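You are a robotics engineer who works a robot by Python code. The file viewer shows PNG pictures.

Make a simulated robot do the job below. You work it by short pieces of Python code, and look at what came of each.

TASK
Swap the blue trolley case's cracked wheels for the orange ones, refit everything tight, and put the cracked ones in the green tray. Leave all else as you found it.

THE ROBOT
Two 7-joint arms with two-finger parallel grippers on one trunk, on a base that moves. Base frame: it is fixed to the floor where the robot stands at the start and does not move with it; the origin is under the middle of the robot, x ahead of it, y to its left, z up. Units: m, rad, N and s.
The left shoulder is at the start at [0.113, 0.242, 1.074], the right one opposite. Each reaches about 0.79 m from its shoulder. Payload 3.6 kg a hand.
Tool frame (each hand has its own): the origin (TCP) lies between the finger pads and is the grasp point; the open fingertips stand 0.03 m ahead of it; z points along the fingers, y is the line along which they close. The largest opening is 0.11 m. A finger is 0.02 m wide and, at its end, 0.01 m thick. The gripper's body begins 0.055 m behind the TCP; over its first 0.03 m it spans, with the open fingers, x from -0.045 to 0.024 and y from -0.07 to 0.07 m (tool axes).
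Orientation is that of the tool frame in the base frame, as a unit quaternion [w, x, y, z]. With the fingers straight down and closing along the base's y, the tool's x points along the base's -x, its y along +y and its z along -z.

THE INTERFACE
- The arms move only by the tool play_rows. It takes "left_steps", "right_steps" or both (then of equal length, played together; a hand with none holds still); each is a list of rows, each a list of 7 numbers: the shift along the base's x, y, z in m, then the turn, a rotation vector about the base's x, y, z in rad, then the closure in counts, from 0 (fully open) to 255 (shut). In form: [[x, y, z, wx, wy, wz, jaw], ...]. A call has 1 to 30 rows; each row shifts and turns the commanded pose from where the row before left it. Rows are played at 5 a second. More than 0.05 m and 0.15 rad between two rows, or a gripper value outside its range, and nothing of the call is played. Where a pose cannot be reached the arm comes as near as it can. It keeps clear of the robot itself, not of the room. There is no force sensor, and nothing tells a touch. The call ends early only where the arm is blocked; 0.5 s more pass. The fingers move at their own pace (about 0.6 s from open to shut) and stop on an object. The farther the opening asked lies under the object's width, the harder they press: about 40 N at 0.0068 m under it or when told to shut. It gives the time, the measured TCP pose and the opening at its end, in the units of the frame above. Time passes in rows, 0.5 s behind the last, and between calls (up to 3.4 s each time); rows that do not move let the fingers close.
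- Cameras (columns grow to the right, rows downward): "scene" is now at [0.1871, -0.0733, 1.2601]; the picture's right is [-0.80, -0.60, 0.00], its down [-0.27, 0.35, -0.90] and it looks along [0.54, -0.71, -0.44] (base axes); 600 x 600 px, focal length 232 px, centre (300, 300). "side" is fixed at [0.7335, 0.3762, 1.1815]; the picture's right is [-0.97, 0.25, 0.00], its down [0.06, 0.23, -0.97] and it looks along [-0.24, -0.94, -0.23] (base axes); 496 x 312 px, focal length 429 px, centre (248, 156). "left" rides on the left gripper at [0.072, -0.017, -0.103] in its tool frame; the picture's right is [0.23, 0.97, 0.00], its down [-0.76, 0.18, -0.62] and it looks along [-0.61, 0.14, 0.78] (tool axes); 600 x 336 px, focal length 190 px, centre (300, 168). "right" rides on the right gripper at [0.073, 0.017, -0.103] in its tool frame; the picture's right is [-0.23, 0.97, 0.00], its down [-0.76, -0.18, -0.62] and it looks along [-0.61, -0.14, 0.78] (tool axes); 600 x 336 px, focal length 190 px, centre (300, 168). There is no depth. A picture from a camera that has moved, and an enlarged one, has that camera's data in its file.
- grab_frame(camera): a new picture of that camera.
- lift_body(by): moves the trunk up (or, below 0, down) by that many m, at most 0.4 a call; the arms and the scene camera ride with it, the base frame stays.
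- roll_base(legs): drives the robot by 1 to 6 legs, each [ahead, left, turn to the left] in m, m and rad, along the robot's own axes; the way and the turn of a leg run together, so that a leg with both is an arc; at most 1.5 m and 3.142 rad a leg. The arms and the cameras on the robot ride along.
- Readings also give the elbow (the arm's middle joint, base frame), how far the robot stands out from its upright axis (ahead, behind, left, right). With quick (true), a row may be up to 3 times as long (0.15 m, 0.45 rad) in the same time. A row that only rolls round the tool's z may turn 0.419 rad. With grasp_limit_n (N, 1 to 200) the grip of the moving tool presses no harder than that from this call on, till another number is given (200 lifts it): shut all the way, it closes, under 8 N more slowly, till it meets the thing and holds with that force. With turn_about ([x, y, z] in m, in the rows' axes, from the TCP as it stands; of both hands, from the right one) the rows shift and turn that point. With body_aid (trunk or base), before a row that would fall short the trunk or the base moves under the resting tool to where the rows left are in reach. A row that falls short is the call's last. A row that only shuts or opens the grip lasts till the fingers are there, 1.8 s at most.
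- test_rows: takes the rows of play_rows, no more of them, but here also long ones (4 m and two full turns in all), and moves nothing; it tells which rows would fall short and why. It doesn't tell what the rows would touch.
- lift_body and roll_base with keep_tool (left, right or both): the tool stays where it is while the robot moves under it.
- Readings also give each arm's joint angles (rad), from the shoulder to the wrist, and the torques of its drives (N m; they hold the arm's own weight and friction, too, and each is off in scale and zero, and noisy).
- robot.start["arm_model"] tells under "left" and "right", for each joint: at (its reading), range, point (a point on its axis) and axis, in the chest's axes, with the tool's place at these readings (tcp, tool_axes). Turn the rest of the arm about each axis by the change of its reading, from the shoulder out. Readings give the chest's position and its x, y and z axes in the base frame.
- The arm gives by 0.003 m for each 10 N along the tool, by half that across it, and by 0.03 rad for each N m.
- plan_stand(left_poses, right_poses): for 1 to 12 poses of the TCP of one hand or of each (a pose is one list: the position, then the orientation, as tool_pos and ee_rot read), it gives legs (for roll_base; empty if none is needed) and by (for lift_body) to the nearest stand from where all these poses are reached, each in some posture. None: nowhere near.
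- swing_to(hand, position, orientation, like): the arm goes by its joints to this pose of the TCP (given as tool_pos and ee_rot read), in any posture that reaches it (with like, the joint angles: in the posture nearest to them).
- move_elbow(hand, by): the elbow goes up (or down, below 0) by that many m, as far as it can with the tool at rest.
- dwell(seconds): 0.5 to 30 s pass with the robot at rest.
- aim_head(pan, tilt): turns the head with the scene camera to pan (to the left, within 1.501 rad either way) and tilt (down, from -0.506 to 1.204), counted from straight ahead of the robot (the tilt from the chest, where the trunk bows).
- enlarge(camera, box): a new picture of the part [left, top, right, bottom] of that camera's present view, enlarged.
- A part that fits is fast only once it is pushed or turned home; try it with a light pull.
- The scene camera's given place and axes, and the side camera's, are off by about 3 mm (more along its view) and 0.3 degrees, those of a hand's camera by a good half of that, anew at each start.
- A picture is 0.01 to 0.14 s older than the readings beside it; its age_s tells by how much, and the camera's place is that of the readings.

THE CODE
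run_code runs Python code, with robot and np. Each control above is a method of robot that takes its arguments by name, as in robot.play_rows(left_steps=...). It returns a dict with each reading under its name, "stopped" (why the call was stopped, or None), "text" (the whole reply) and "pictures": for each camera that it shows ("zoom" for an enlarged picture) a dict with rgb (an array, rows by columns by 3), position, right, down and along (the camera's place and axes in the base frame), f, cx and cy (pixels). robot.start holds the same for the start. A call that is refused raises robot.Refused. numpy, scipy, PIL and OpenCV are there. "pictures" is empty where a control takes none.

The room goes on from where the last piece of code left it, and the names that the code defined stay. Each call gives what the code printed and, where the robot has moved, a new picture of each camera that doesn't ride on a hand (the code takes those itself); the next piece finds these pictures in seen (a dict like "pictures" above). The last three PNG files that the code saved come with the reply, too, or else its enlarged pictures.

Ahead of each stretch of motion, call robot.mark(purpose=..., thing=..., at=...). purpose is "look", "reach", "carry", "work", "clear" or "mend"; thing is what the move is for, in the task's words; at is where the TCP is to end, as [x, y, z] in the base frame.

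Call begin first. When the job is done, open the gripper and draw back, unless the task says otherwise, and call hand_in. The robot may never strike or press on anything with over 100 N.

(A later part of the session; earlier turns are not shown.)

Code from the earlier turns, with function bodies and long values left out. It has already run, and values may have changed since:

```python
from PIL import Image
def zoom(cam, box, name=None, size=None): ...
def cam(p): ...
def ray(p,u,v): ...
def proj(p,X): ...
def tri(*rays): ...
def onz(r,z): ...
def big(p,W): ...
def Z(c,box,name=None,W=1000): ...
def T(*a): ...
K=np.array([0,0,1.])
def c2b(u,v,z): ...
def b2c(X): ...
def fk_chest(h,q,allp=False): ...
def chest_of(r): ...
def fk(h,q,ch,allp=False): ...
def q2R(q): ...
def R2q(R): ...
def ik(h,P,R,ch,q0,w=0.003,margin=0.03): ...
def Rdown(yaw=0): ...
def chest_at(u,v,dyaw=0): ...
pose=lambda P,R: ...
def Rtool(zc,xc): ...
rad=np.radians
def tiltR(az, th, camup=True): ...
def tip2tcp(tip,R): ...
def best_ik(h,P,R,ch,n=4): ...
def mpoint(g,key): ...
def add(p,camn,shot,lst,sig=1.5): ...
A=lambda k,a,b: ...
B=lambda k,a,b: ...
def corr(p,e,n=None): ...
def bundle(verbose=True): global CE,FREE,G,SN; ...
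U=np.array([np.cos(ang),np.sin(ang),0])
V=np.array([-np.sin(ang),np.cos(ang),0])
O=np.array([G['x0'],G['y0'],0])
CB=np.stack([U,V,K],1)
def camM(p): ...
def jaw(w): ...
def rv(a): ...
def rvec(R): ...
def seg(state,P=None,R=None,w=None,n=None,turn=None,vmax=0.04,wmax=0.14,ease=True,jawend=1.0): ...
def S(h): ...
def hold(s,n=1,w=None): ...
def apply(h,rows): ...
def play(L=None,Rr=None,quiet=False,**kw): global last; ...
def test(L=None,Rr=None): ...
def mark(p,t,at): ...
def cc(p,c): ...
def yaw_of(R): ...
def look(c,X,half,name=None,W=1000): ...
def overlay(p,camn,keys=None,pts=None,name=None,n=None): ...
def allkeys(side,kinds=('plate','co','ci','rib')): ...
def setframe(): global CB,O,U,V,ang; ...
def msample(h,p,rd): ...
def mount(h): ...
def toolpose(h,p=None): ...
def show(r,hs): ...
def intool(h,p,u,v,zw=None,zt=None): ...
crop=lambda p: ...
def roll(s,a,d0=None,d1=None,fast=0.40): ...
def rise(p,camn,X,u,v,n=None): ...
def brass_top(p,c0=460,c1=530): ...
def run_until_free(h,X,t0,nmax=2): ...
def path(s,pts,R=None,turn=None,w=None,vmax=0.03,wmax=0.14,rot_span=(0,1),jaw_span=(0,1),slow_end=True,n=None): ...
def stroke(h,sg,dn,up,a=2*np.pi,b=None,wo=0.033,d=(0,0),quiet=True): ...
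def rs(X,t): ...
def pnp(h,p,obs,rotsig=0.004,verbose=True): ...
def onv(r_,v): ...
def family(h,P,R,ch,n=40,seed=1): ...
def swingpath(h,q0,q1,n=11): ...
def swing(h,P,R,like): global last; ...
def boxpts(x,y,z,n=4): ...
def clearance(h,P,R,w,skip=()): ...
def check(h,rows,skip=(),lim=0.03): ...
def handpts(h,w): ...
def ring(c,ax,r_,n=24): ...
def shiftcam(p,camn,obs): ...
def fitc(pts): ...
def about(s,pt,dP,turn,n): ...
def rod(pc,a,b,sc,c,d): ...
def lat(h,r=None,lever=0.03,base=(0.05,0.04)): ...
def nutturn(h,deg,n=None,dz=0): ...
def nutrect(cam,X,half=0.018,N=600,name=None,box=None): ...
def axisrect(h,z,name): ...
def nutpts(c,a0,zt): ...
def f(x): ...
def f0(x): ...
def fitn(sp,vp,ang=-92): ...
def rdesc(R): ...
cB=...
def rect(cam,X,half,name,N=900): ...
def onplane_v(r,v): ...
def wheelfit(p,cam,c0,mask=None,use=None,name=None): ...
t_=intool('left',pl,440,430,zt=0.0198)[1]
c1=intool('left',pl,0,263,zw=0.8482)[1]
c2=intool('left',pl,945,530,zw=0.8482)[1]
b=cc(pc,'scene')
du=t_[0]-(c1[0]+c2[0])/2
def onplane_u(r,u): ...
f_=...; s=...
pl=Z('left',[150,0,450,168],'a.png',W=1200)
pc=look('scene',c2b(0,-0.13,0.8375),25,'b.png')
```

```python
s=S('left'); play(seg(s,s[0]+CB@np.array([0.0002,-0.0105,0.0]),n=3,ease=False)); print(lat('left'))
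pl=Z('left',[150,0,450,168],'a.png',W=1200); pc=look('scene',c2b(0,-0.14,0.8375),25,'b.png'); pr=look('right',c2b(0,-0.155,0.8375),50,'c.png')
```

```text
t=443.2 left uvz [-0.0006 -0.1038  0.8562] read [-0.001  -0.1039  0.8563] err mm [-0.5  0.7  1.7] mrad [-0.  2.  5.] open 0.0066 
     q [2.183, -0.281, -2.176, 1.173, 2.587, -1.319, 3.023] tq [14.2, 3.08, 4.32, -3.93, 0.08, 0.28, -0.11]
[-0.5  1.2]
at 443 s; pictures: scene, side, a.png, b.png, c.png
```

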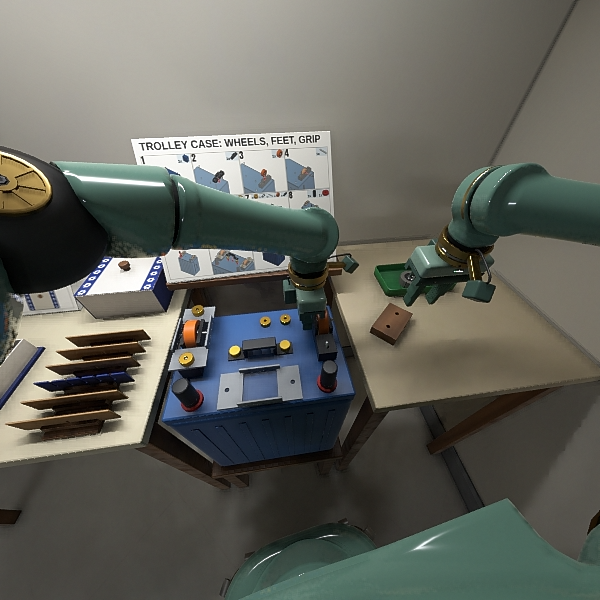

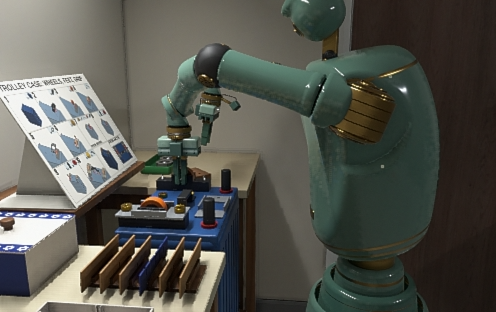

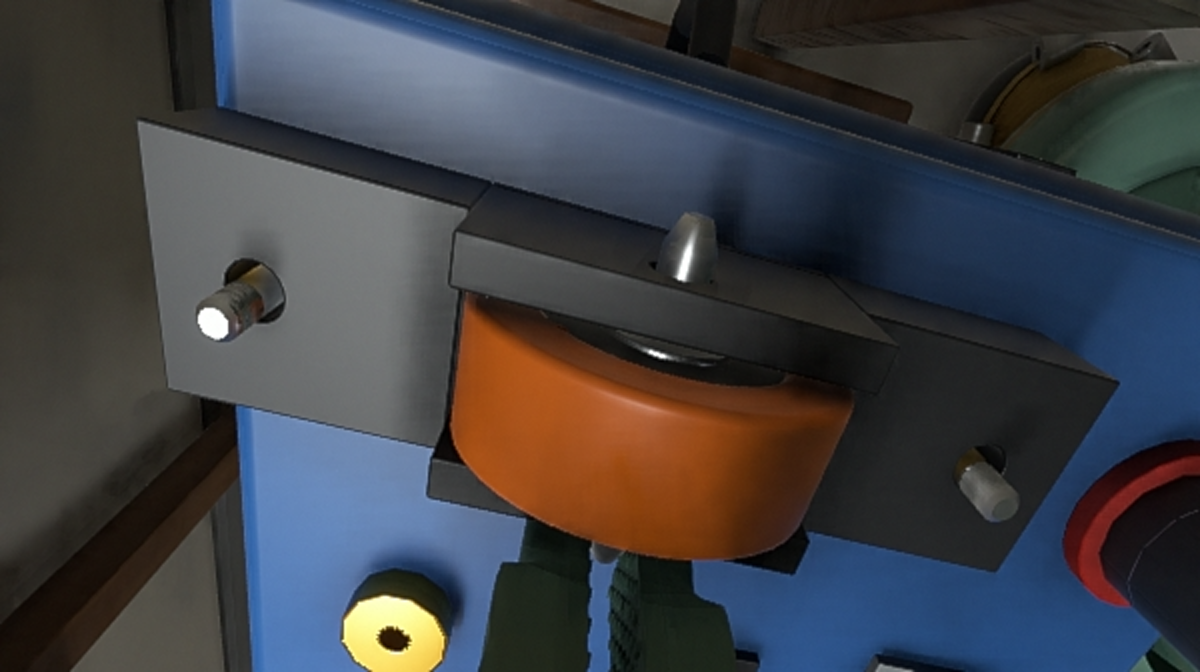

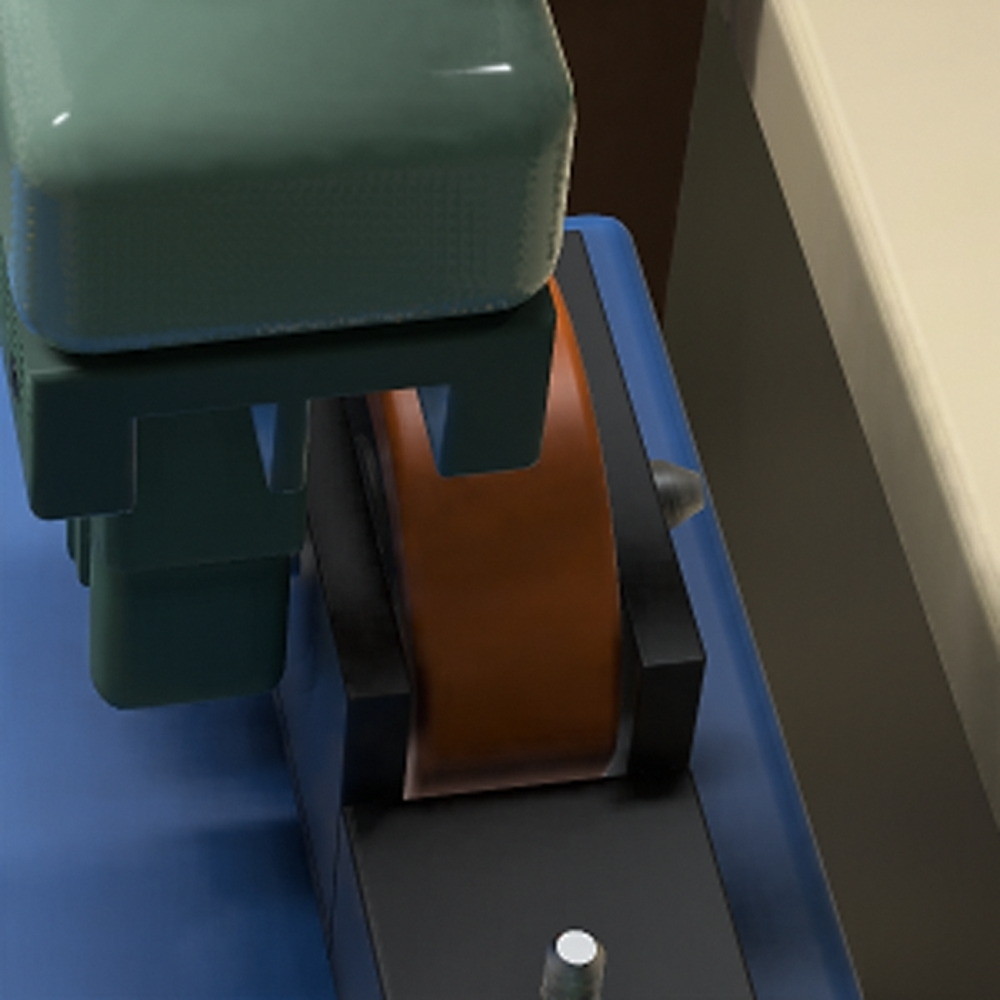

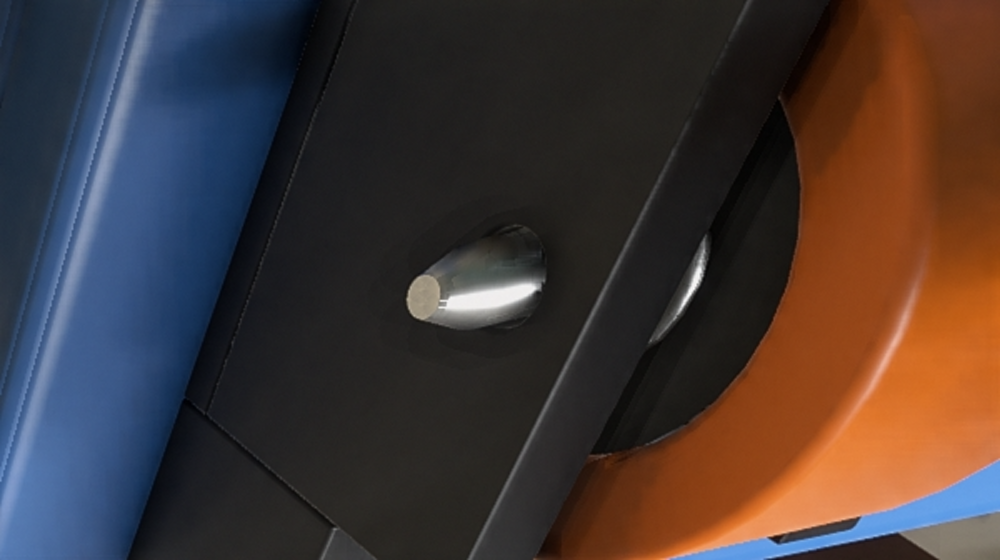

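```python
b=cc(pc,'scene')
print('tip',b2c(onz(ray(b,704,491),0.837)),'stud',b2c(onz(ray(b,576,946),0.8445)),'cheek outer',b2c(onz(ray(b,705,657),0.8482)),'cheek inner',b2c(onz(ray(b,349,698),0.8482)))
print(intool('left',pl,698,213,zw=0.837)[1],intool('left',pl,213,323,zw=0.8445)[1],intool('left',pl,1003,507,zw=0.8445)[1])
```

```text
tip [-0.0003 -0.1634  0.837 ] stud [-0.0617 -0.1351  0.8445] cheek outer [-0.031  -0.1551  0.8482] cheek inner [-0.0312 -0.1175  0.8482]
[-0.0004 -0.1622  0.837 ] [ 0.0628 -0.1345  0.8445] [-0.0607 -0.1348  0.8445]
at 443 s; pictures: none, as the robot has not moved
```

```python
s=S('left'); u,v,z=b2c(s[0]); tgt=c2b(0.05,0.25,0.97)
L=hold(s,1,w=0.02)+seg(s,s[0]+V*0.004+K*0.012,n=1)+path(s,[c2b(u+0.002,v+0.015,0.90),c2b(0.015,0.0,0.945),tgt],w=0.05,jaw_span=(0.2,0.6),vmax=0.045)
print(check('left',L,skip=('case',)),len(L)); t_=test(L); print(t_)
if t_.startswith('every'):
    mark('clear','axle of the right wheel',tgt); play(L)
    ps=look('side',cB,25,'a.png'); pc=look('scene',cB,30,'b.png'); pp=look('scene',c2b(-0.11,0,0.805),60,'c.png')
```

```text
{'hB': (0.001, 0), 'wB': (0.008, 0)} 13
every row is in reach
t=447.0 left uvz [0.0495 0.2503 0.9706] read [0.05   0.2502 0.9694] err mm [-0.5  0.3  0.6] mrad [3. 2. 3.] open 0.0496 
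     q [2.342, 0.571, -2.133, 1.377, 2.555, -1.695, 2.62] tq [16.05, -1.1, 5.97, -3.58, 0.1, -0.02, -0.13]
at 447 s; pictures: scene, side, a.png, b.png, c.png
```

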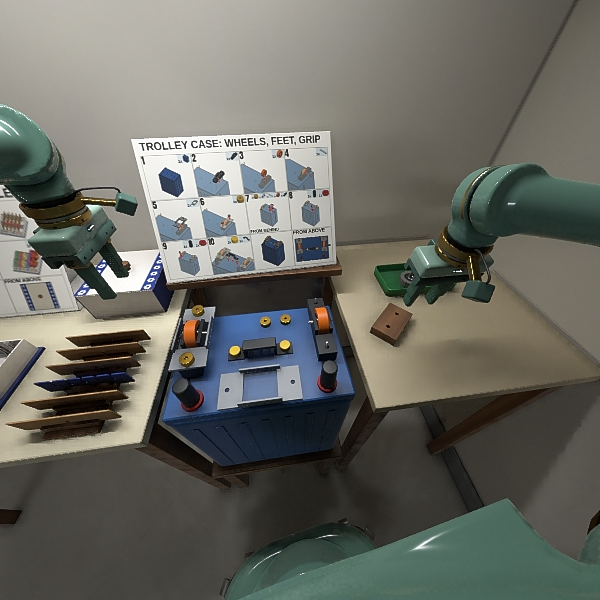

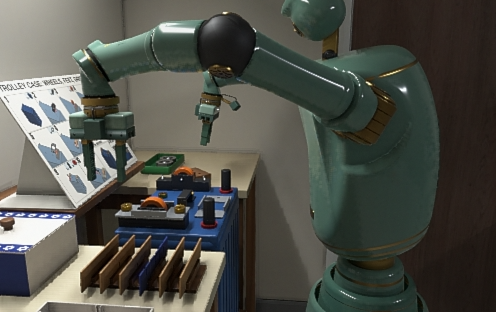

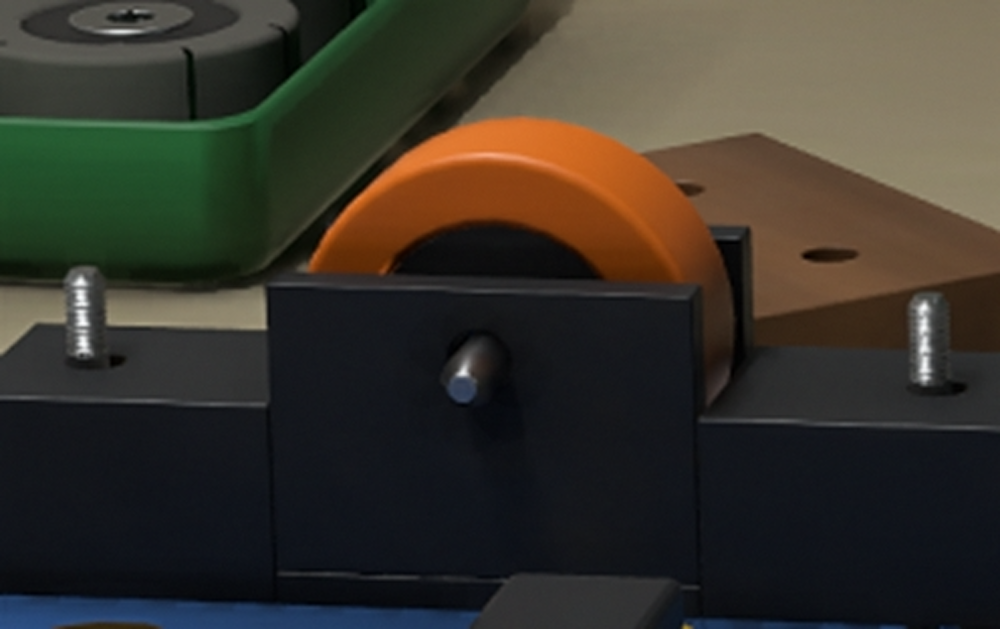

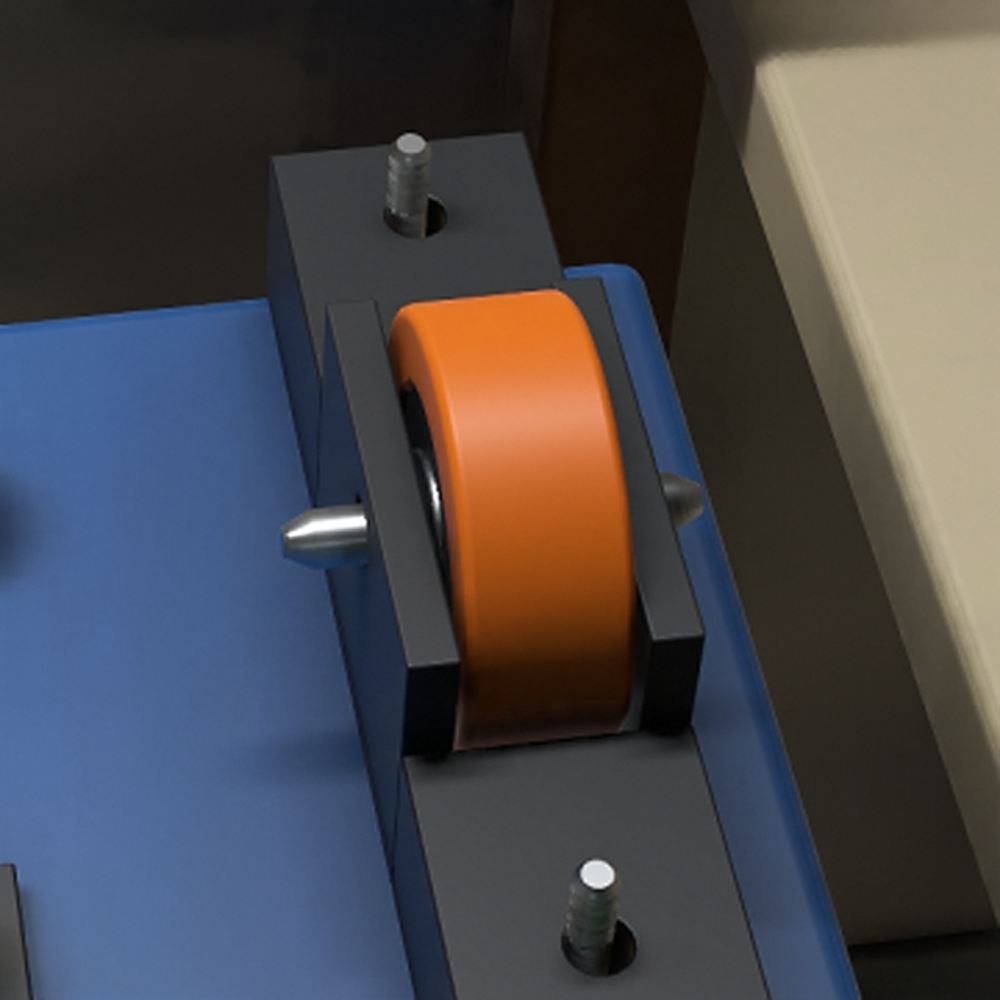

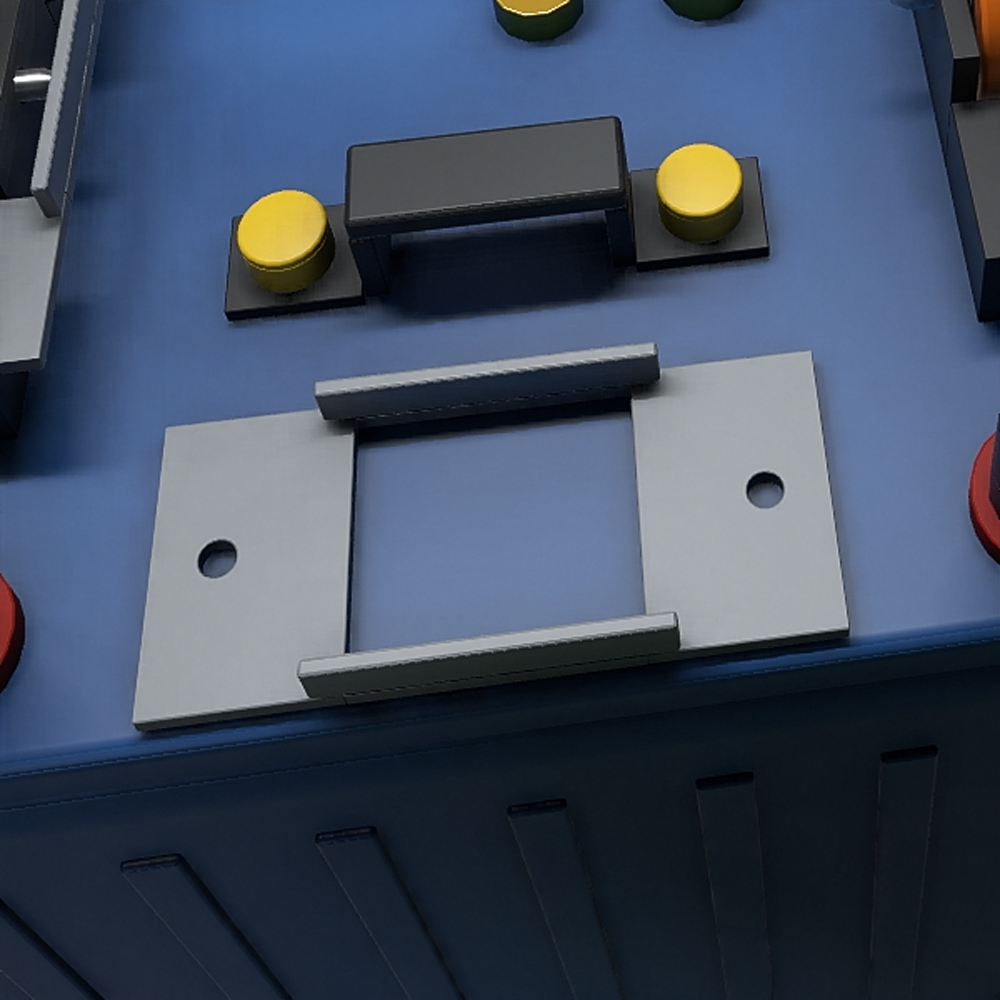

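```python
b=cc(pp,'scene'); h1=b2c(onz(ray(b,217,558),0.8052)); h2=b2c(onz(ray(b,765,489),0.8052)); pcn=(h1+h2)/2; ang=np.degrees(np.arctan2(-(h1-h2)[0],(h1-h2)[1])); print(h1,h2,pcn,ang)
s=S('right'); tgt=c2b(pcn[0]+0.0006,pcn[1]-0.0005,0.8330); tu,tv,tz=b2c(tgt)
rows=path(s,[c2b(-0.06,-0.18,0.945),c2b(tu+0.005,tv-0.03,0.925),c2b(tu,tv,0.895),c2b(tu,tv,0.857)],R=Rdown(rad(90+ang)),w=0.079,rot_span=(0.05,0.85),jaw_span=(0.2,0.7),vmax=0.045,wmax=0.145)
print(len(rows),check('right',rows,skip=('case',))); t_=test(None,rows); print(t_)
if t_.startswith('every'):
    mark('reach','right wheel plate',tgt); play(None,rows)
    pr=Z('right',[100,0,500,224],'a.png',W=1200)
```

```text
[-0.1149  0.0642  0.8052] [-0.1153 -0.0599  0.8052] [-0.1151  0.0021  0.8052] -0.19661552012291514
15 {'handle': (0.015, 14)}
every row is in reach
t=450.4 right uvz [-0.1145  0.0014  0.8553] read [-0.1146  0.0005  0.8541] err mm [ 0.  -0.3 -1.7] mrad [-2.  6.  1.] open 0.0785 
     q [1.843, 0.209, -1.672, 1.916, 2.103, -1.778, 0.81] tq [14.61, 0.29, 7.41, 0.68, 0.09, 0.17, 0.19]
at 450 s; pictures: scene, side, a.png
```

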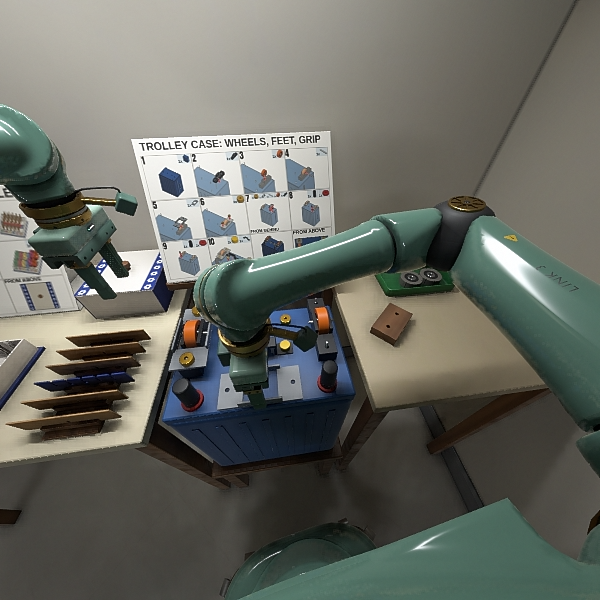

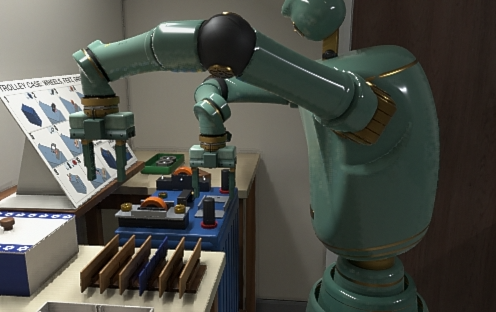

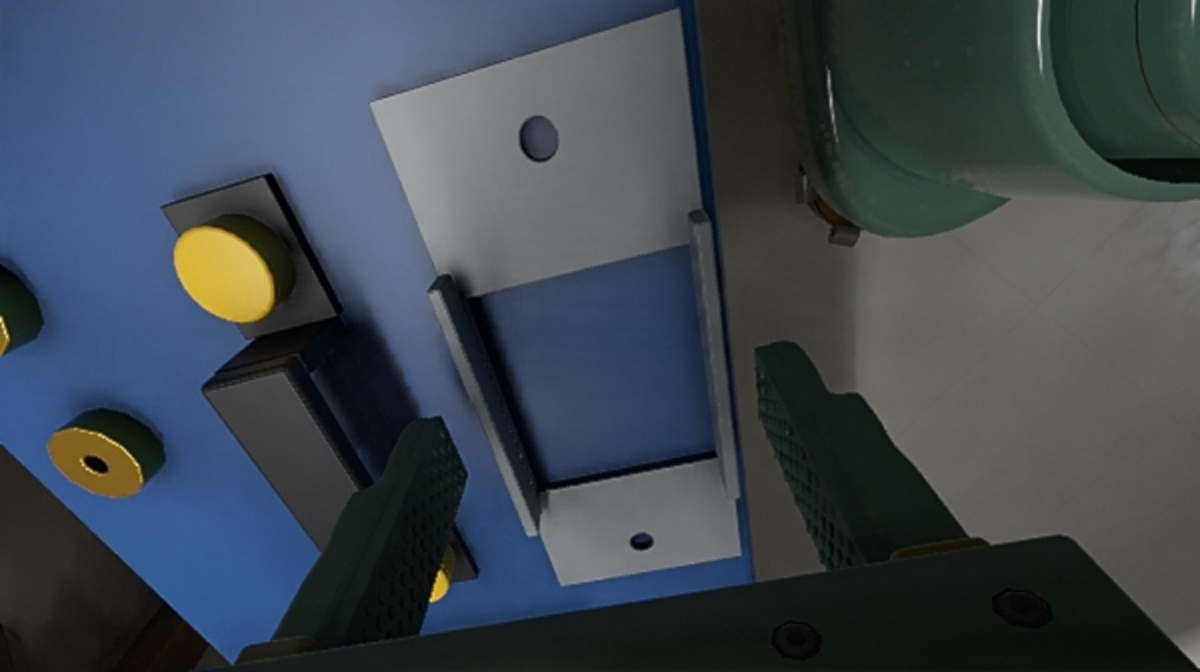

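```python
t1=intool('right',pr,539,138,zw=0.8052); t2=intool('right',pr,641,541,zw=0.8052); print(t1,t2)
Pa,Ra=toolpose('right',pr); d=(t1[1]+t2[1])/2-b2c(Pa); print(d)
s=S('right'); tgt=s[0]+CB@np.array([d[0]*0.8,d[1]*0.8,0.8335-0.8548])
play(None,seg(s,tgt,n=3,ease=False)+hold(s,1),quiet=True)
s=S('right'); play(None,hold(s,1,w=0.058),grasp_limit_n=25)
pr=Z('right',[100,0,500,224],'a.png',W=1200); look('side',c2b(-0.115,0,0.81),35,'b.png');
```

```text
(array([ 0.0607, -0.0002,  0.0502]), array([-0.1148, -0.0594,  0.8052])) (array([-0.064 , -0.0003,  0.05  ]), array([-0.1144,  0.0653,  0.8052]))
[-0.0001  0.0016 -0.0501]
t=452.4 right uvz [-0.1164  0.0024  0.8364] read [-0.1164  0.0017  0.8357] err mm [-1.8 -0.5  0.7] mrad [-5.  5. -1.] open 0.0671 
     q [1.805, 0.202, -1.695, 1.913, 2.047, -1.759, 0.808] tq [14.25, -0.79, 6.62, 0.46, 0.23, 0.07, 0.13]
at 452 s; pictures: scene, side, a.png, b.png
```

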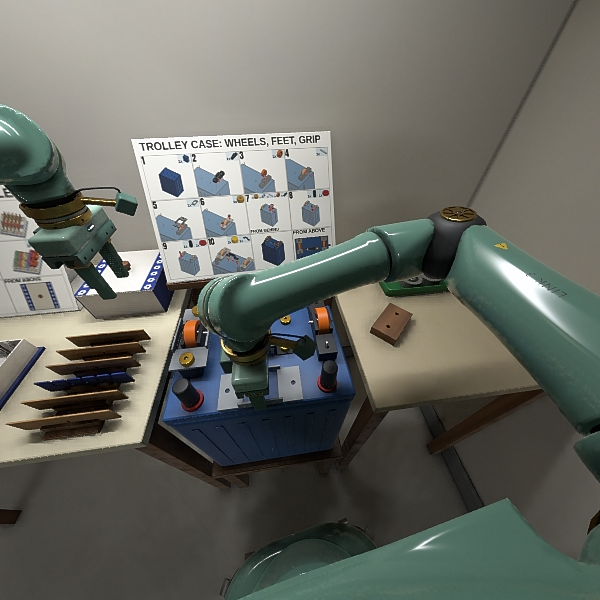

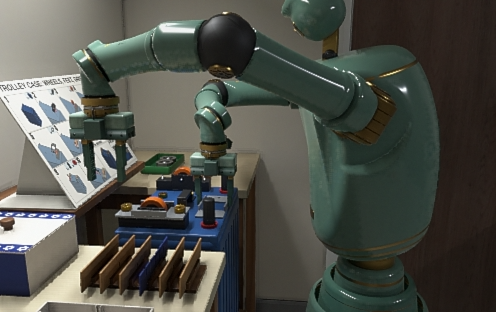

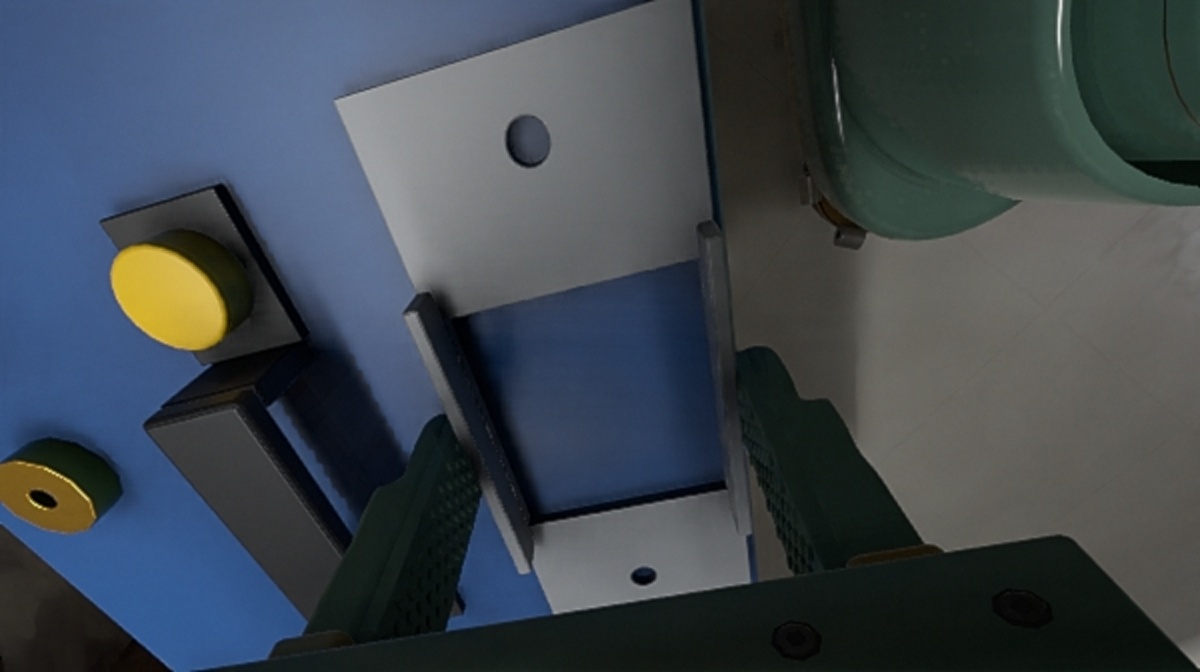

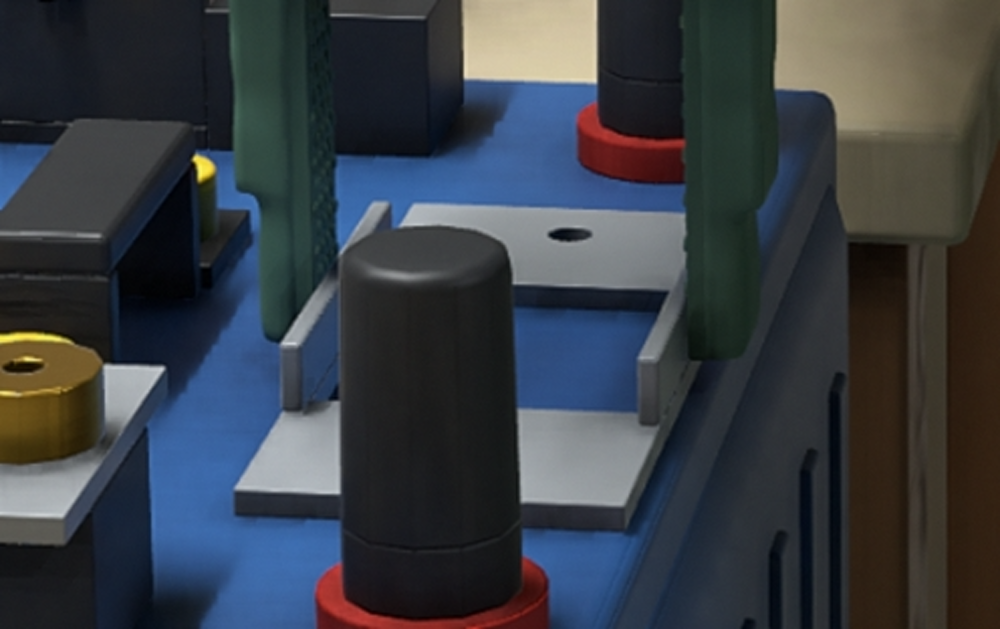

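```python
t1=intool('right',pr,528,140,zw=0.8052)[0]; t2=intool('right',pr,644,576,zw=0.8052)[0]; print(t1,t2); pct=(t1+t2)/2
Rp=Rdown(0); Pp=c2b(-0.0001,-0.1351,0.8351)-Rp@pct; print(b2c(Pp))
s=S('right'); u,v,z=b2c(s[0]); tgt=Pp+K*0.0195+CB@np.array([0.0012,0.0003,0]); tu,tv,tz=b2c(tgt)
r0=seg(s,c2b(u+0.001,v,0.905),n=4)
rows=path(s,[c2b(-0.10,-0.015,0.925),c2b(-0.015,-0.12,0.928),c2b(tu,tv,0.915)],R=Rp,rot_span=(0.05,0.95),vmax=0.03,wmax=0.145,slow_end=False)
r1=seg(s,tgt,n=3,ease=False)
print(len(rows),check('right',r0+rows+r1,skip=('case',))); t_=test(None,r0+rows+r1); print(t_)
if t_.startswith('every'):
    mark('carry','right wheel plate',Pp); play(None,r0+rows+r1)
    pr=Z('right',[150,20,450,188],'a.png',W=1200); ps=look('side',cB+K*0.005,35,'b.png'); pc=look('scene',cB+K*0.005,50,'c.png')
```

```text
[ 0.0623 -0.0003  0.0315] [-0.0623 -0.0001  0.0309]
[-0.0001 -0.1349  0.8663]
14 {'handle': (0.017, 0), 'wB': (0.017, 20), 'hB': (0.013, 20)}
every row is in reach
t=457.1 right uvz [-0.0023 -0.1344  0.8846] read [-0.0019 -0.1351  0.8847] err mm [-3.5  0.2 -1.2] mrad [ 6.  1. -2.] open 0.0671 
     q [2.136, 0.579, -1.943, 1.848, 2.222, -1.555, 1.773] tq [15.13, -1.24, 7.18, -1.47, 0.13, 0.17, 0.1]
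at 457 s; pictures: scene, side, a.png, b.png, c.png
```

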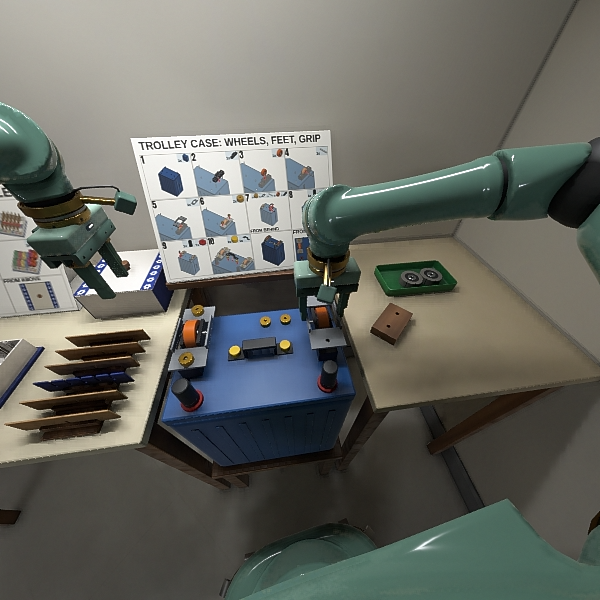

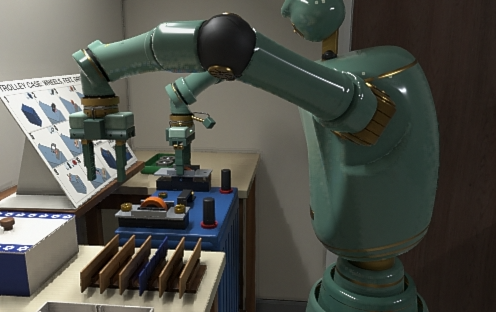

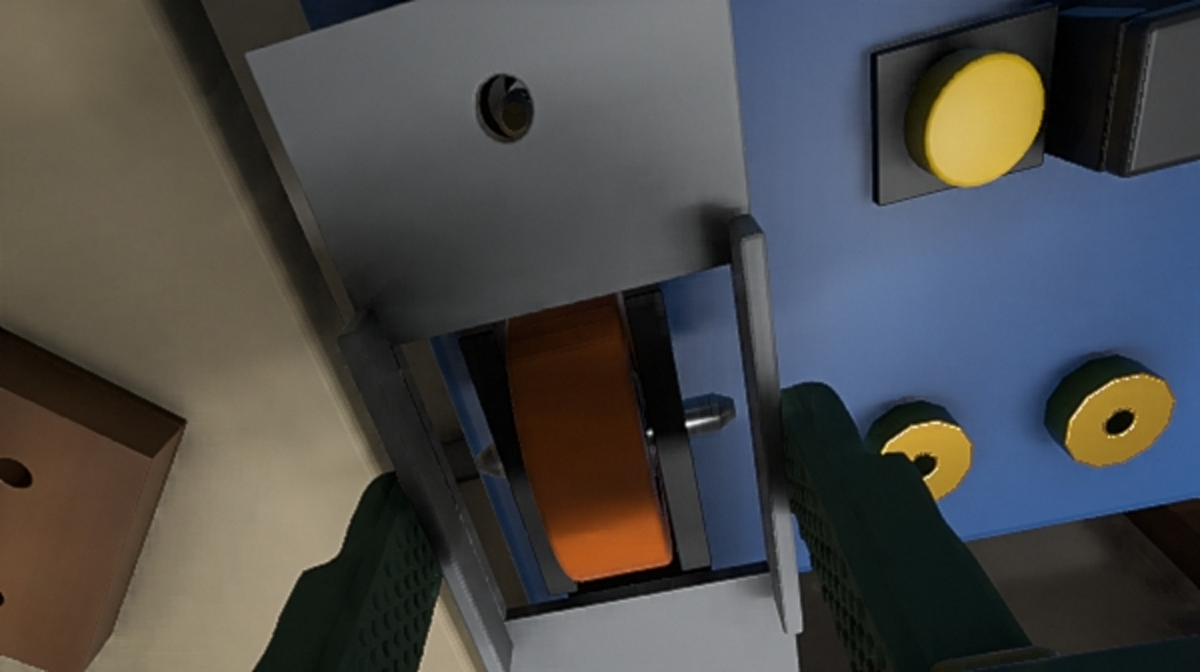

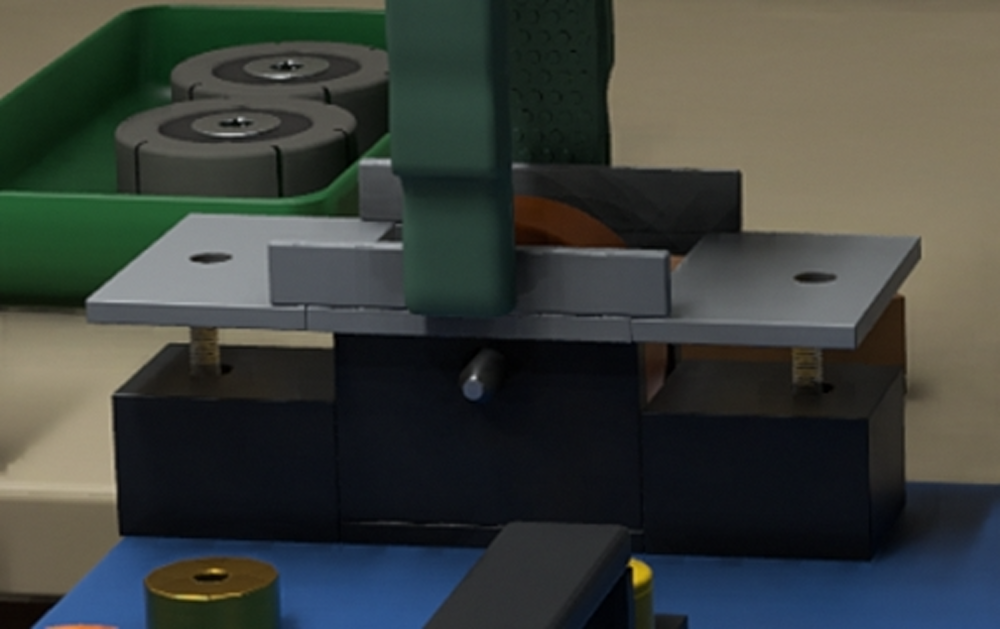

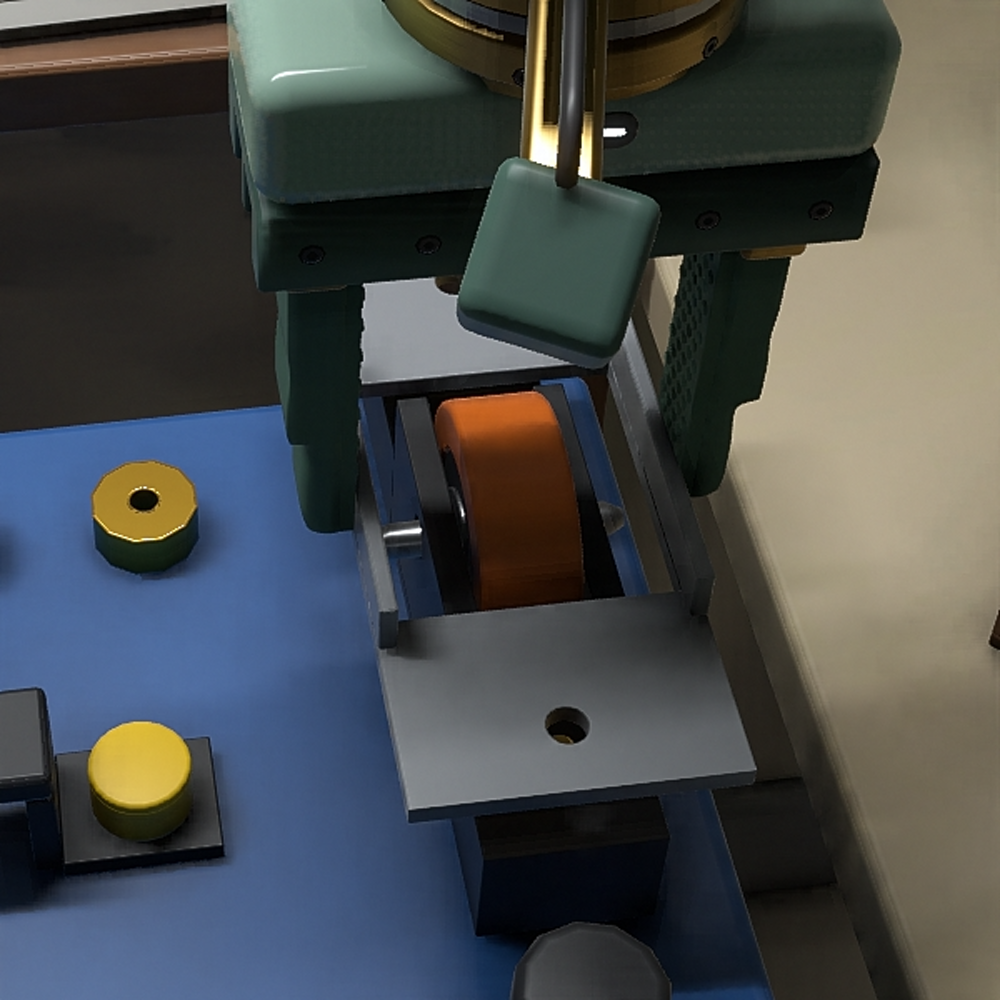

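```python
a=cc(ps,'side'); b=cc(pc,'scene')
Xn,e=tri(ray(a,815,277),ray(b,567,724)); print('near hole',b2c(Xn),e)
print('far hole',b2c(onplane_v(ray(a,210,258),-0.1349)),'far hole at z',b2c(onz(ray(a,210,258),Xn[2])))
print('corners',b2c(onz(ray(b,408,811),Xn[2])),b2c(onz(ray(b,755,770),Xn[2])))
print('studs',b2c(onplane_v(ray(a,205,350),-0.1351)),b2c(onplane_v(ray(a,807,368),-0.1351)))
print('hand: hole',intool('right',pr,505,107,zt=0.0315)[1],'stud',intool('right',pr,513,114,zw=0.8445)[1],'axle',intool('right',pr,733,409,zw=0.837)[1],intool('right',pr,476,463,zw=0.837)[1])
Pa,Ra=toolpose('right',pr); print(b2c(Pa+Ra@t1),b2c(Pa+Ra@t2))
```

```text
near hole [-0.064  -0.1353  0.8539] [0.3, 0.3]
far hole [ 0.0598 -0.1349  0.8541] far hole at z [ 0.0601 -0.1359  0.8539]
corners [-0.0789 -0.1012  0.8539] [-0.0789 -0.1687  0.8539]
studs [ 0.0618 -0.1351  0.8347] [-0.0622 -0.1351  0.8348]
hand: hole [-0.0646 -0.1343  0.8532] stud [-0.0627 -0.1344  0.8445] axle [-0.0011 -0.1061  0.837 ] [-0.0015 -0.1626  0.837 ]
[-0.0647 -0.1344  0.8532] [ 0.0599 -0.1344  0.8536]
at 457 s; pictures: none, as the robot has not moved
```

```python
s=S('right'); rows=seg(s,s[0]+CB@np.array([0.0017,0.0,-0.002]),n=1)+seg(s,s[0]+CB@np.array([0.0,0.0,-0.0065]),n=2)
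play(None,rows); print(lat('right',base=(0.1,0.14)))
pr=Z('right',[150,20,450,188],'a.png',W=1200); ps=look('side',cB+K*0.005,35,'b.png'); pc=look('scene',cB+K*0.005,50,'c.png')
```

```text
t=458.1 right uvz [ 0.0002 -0.1349  0.8768] read [ 0.0006 -0.1349  0.8755] err mm [-2.6 -0.2 -0.5] mrad [ 8. -1. -2.] open 0.0671 
     q [2.117, 0.578, -1.946, 1.841, 2.199, -1.543, 1.766] tq [15.19, -1.01, 7.11, -1.29, 0.07, 0.16, 0.21]
[-0.2 -0.1]
at 458 s; pictures: scene, side, a.png, b.png, c.png
```

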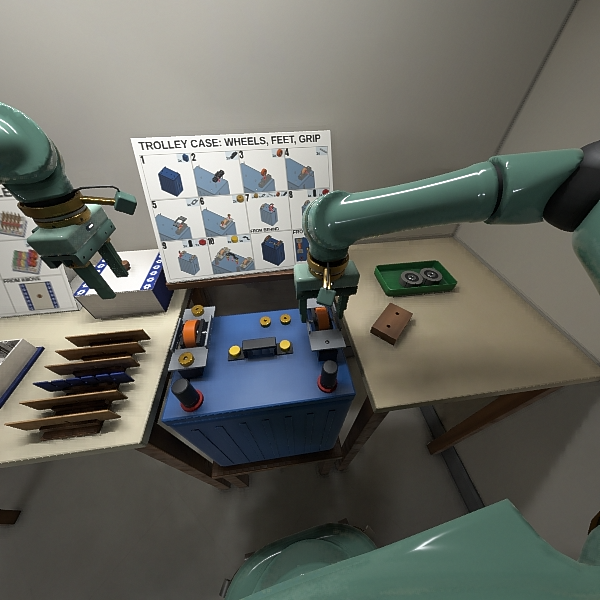

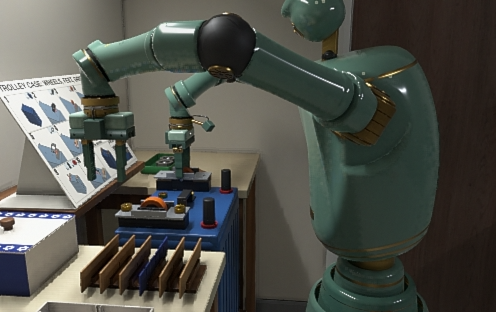

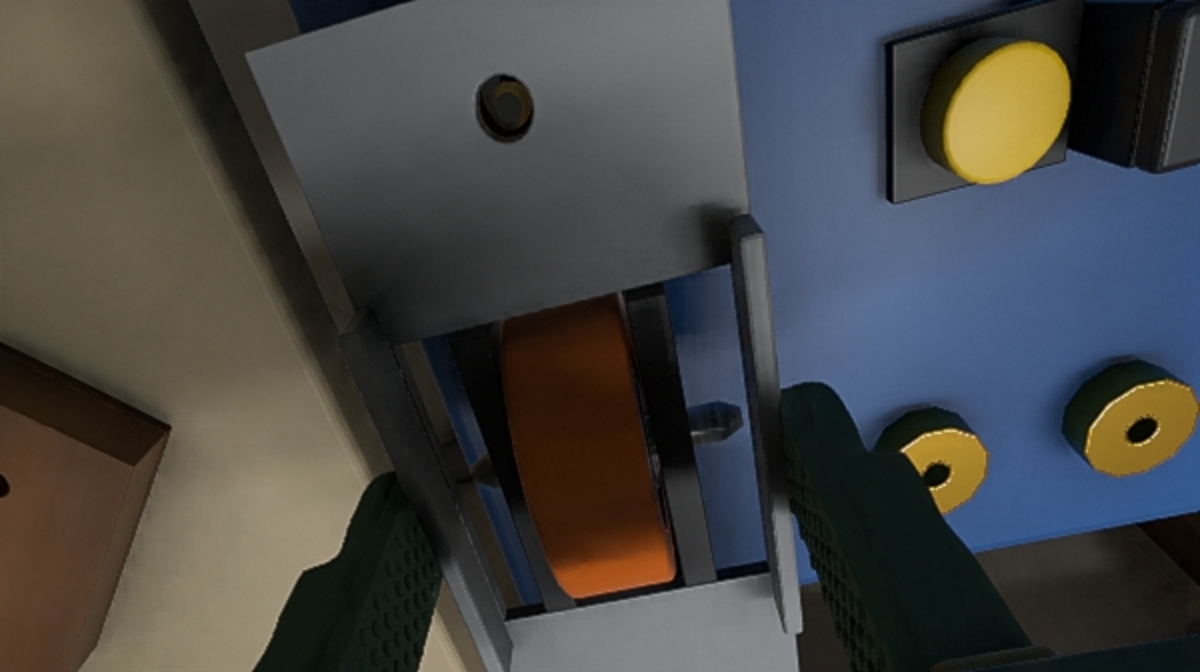

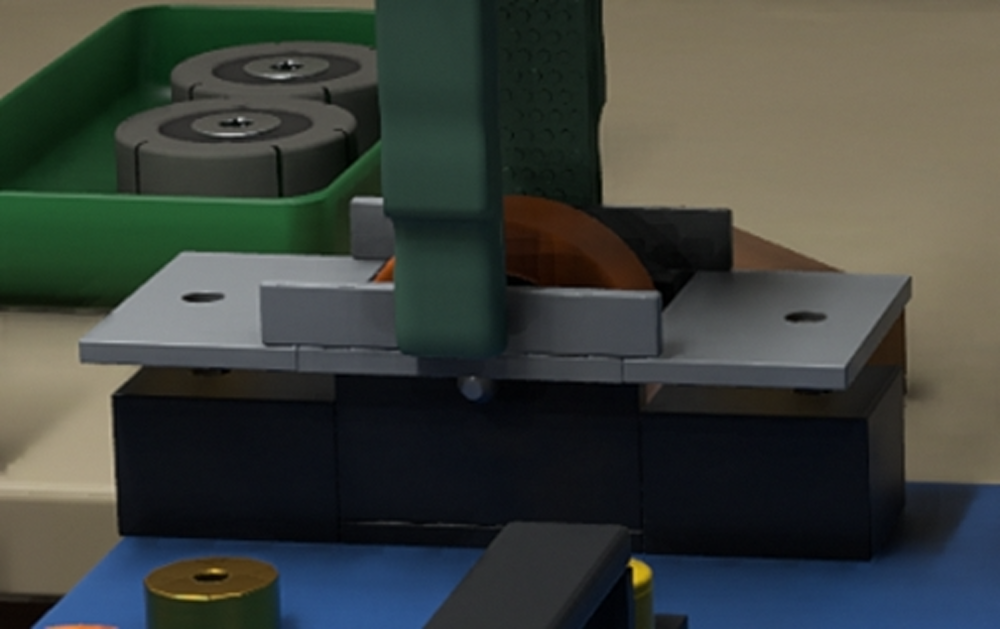

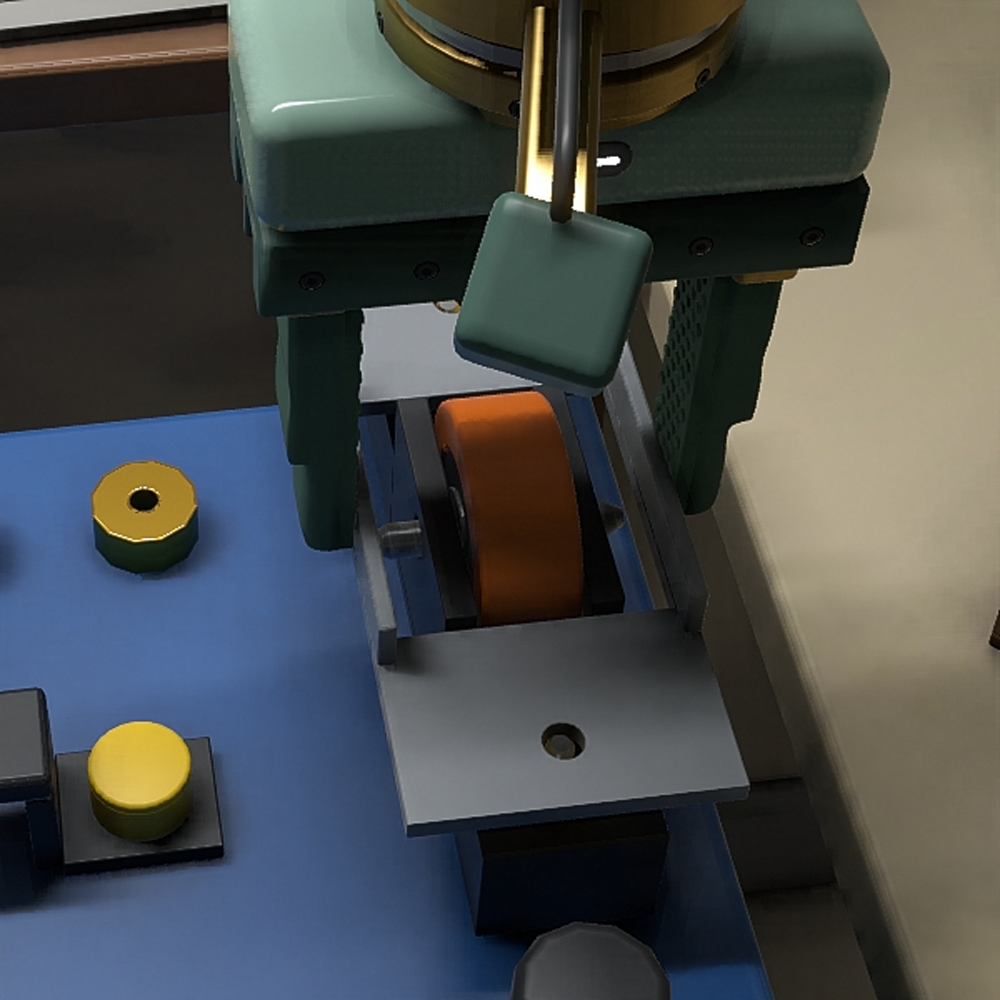

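```python
s=S('right'); play(None,seg(s,s[0]+CB@np.array([-0.0002,0.0002,-0.0112]),n=3,ease=False)); print(lat('right',base=(0.1,0.14)))
pr=Z('right',[150,20,450,188],'a.png',W=1200); ps=look('side',cB,35); overlay(ps,'side',keys=allkeys('B'),name='b.png');
nb1=c2b(0.0387,-0.0125,0.8135); nb2=c2b(0.0389,-0.0607,0.8135)
Image.fromarray(np.hstack([nutrect('scene',nb1),nutrect('scene',nb2)])).save('c.png')
```

```text
t=458.9 right uvz [ 0.0003 -0.1366  0.8659] read [ 0.0014 -0.136   0.8648] err mm [-2.4 -2.2 -0.2] mrad [ 6.  4. -3.] open 0.0671 
     q [2.094, 0.574, -1.95, 1.834, 2.175, -1.529, 1.761] tq [15.73, -0.82, 6.62, -0.52, 0.02, 0.13, 0.22]
[-0.4 -0. ]
at 459 s; pictures: scene, side, a.png, b.png, c.png
```

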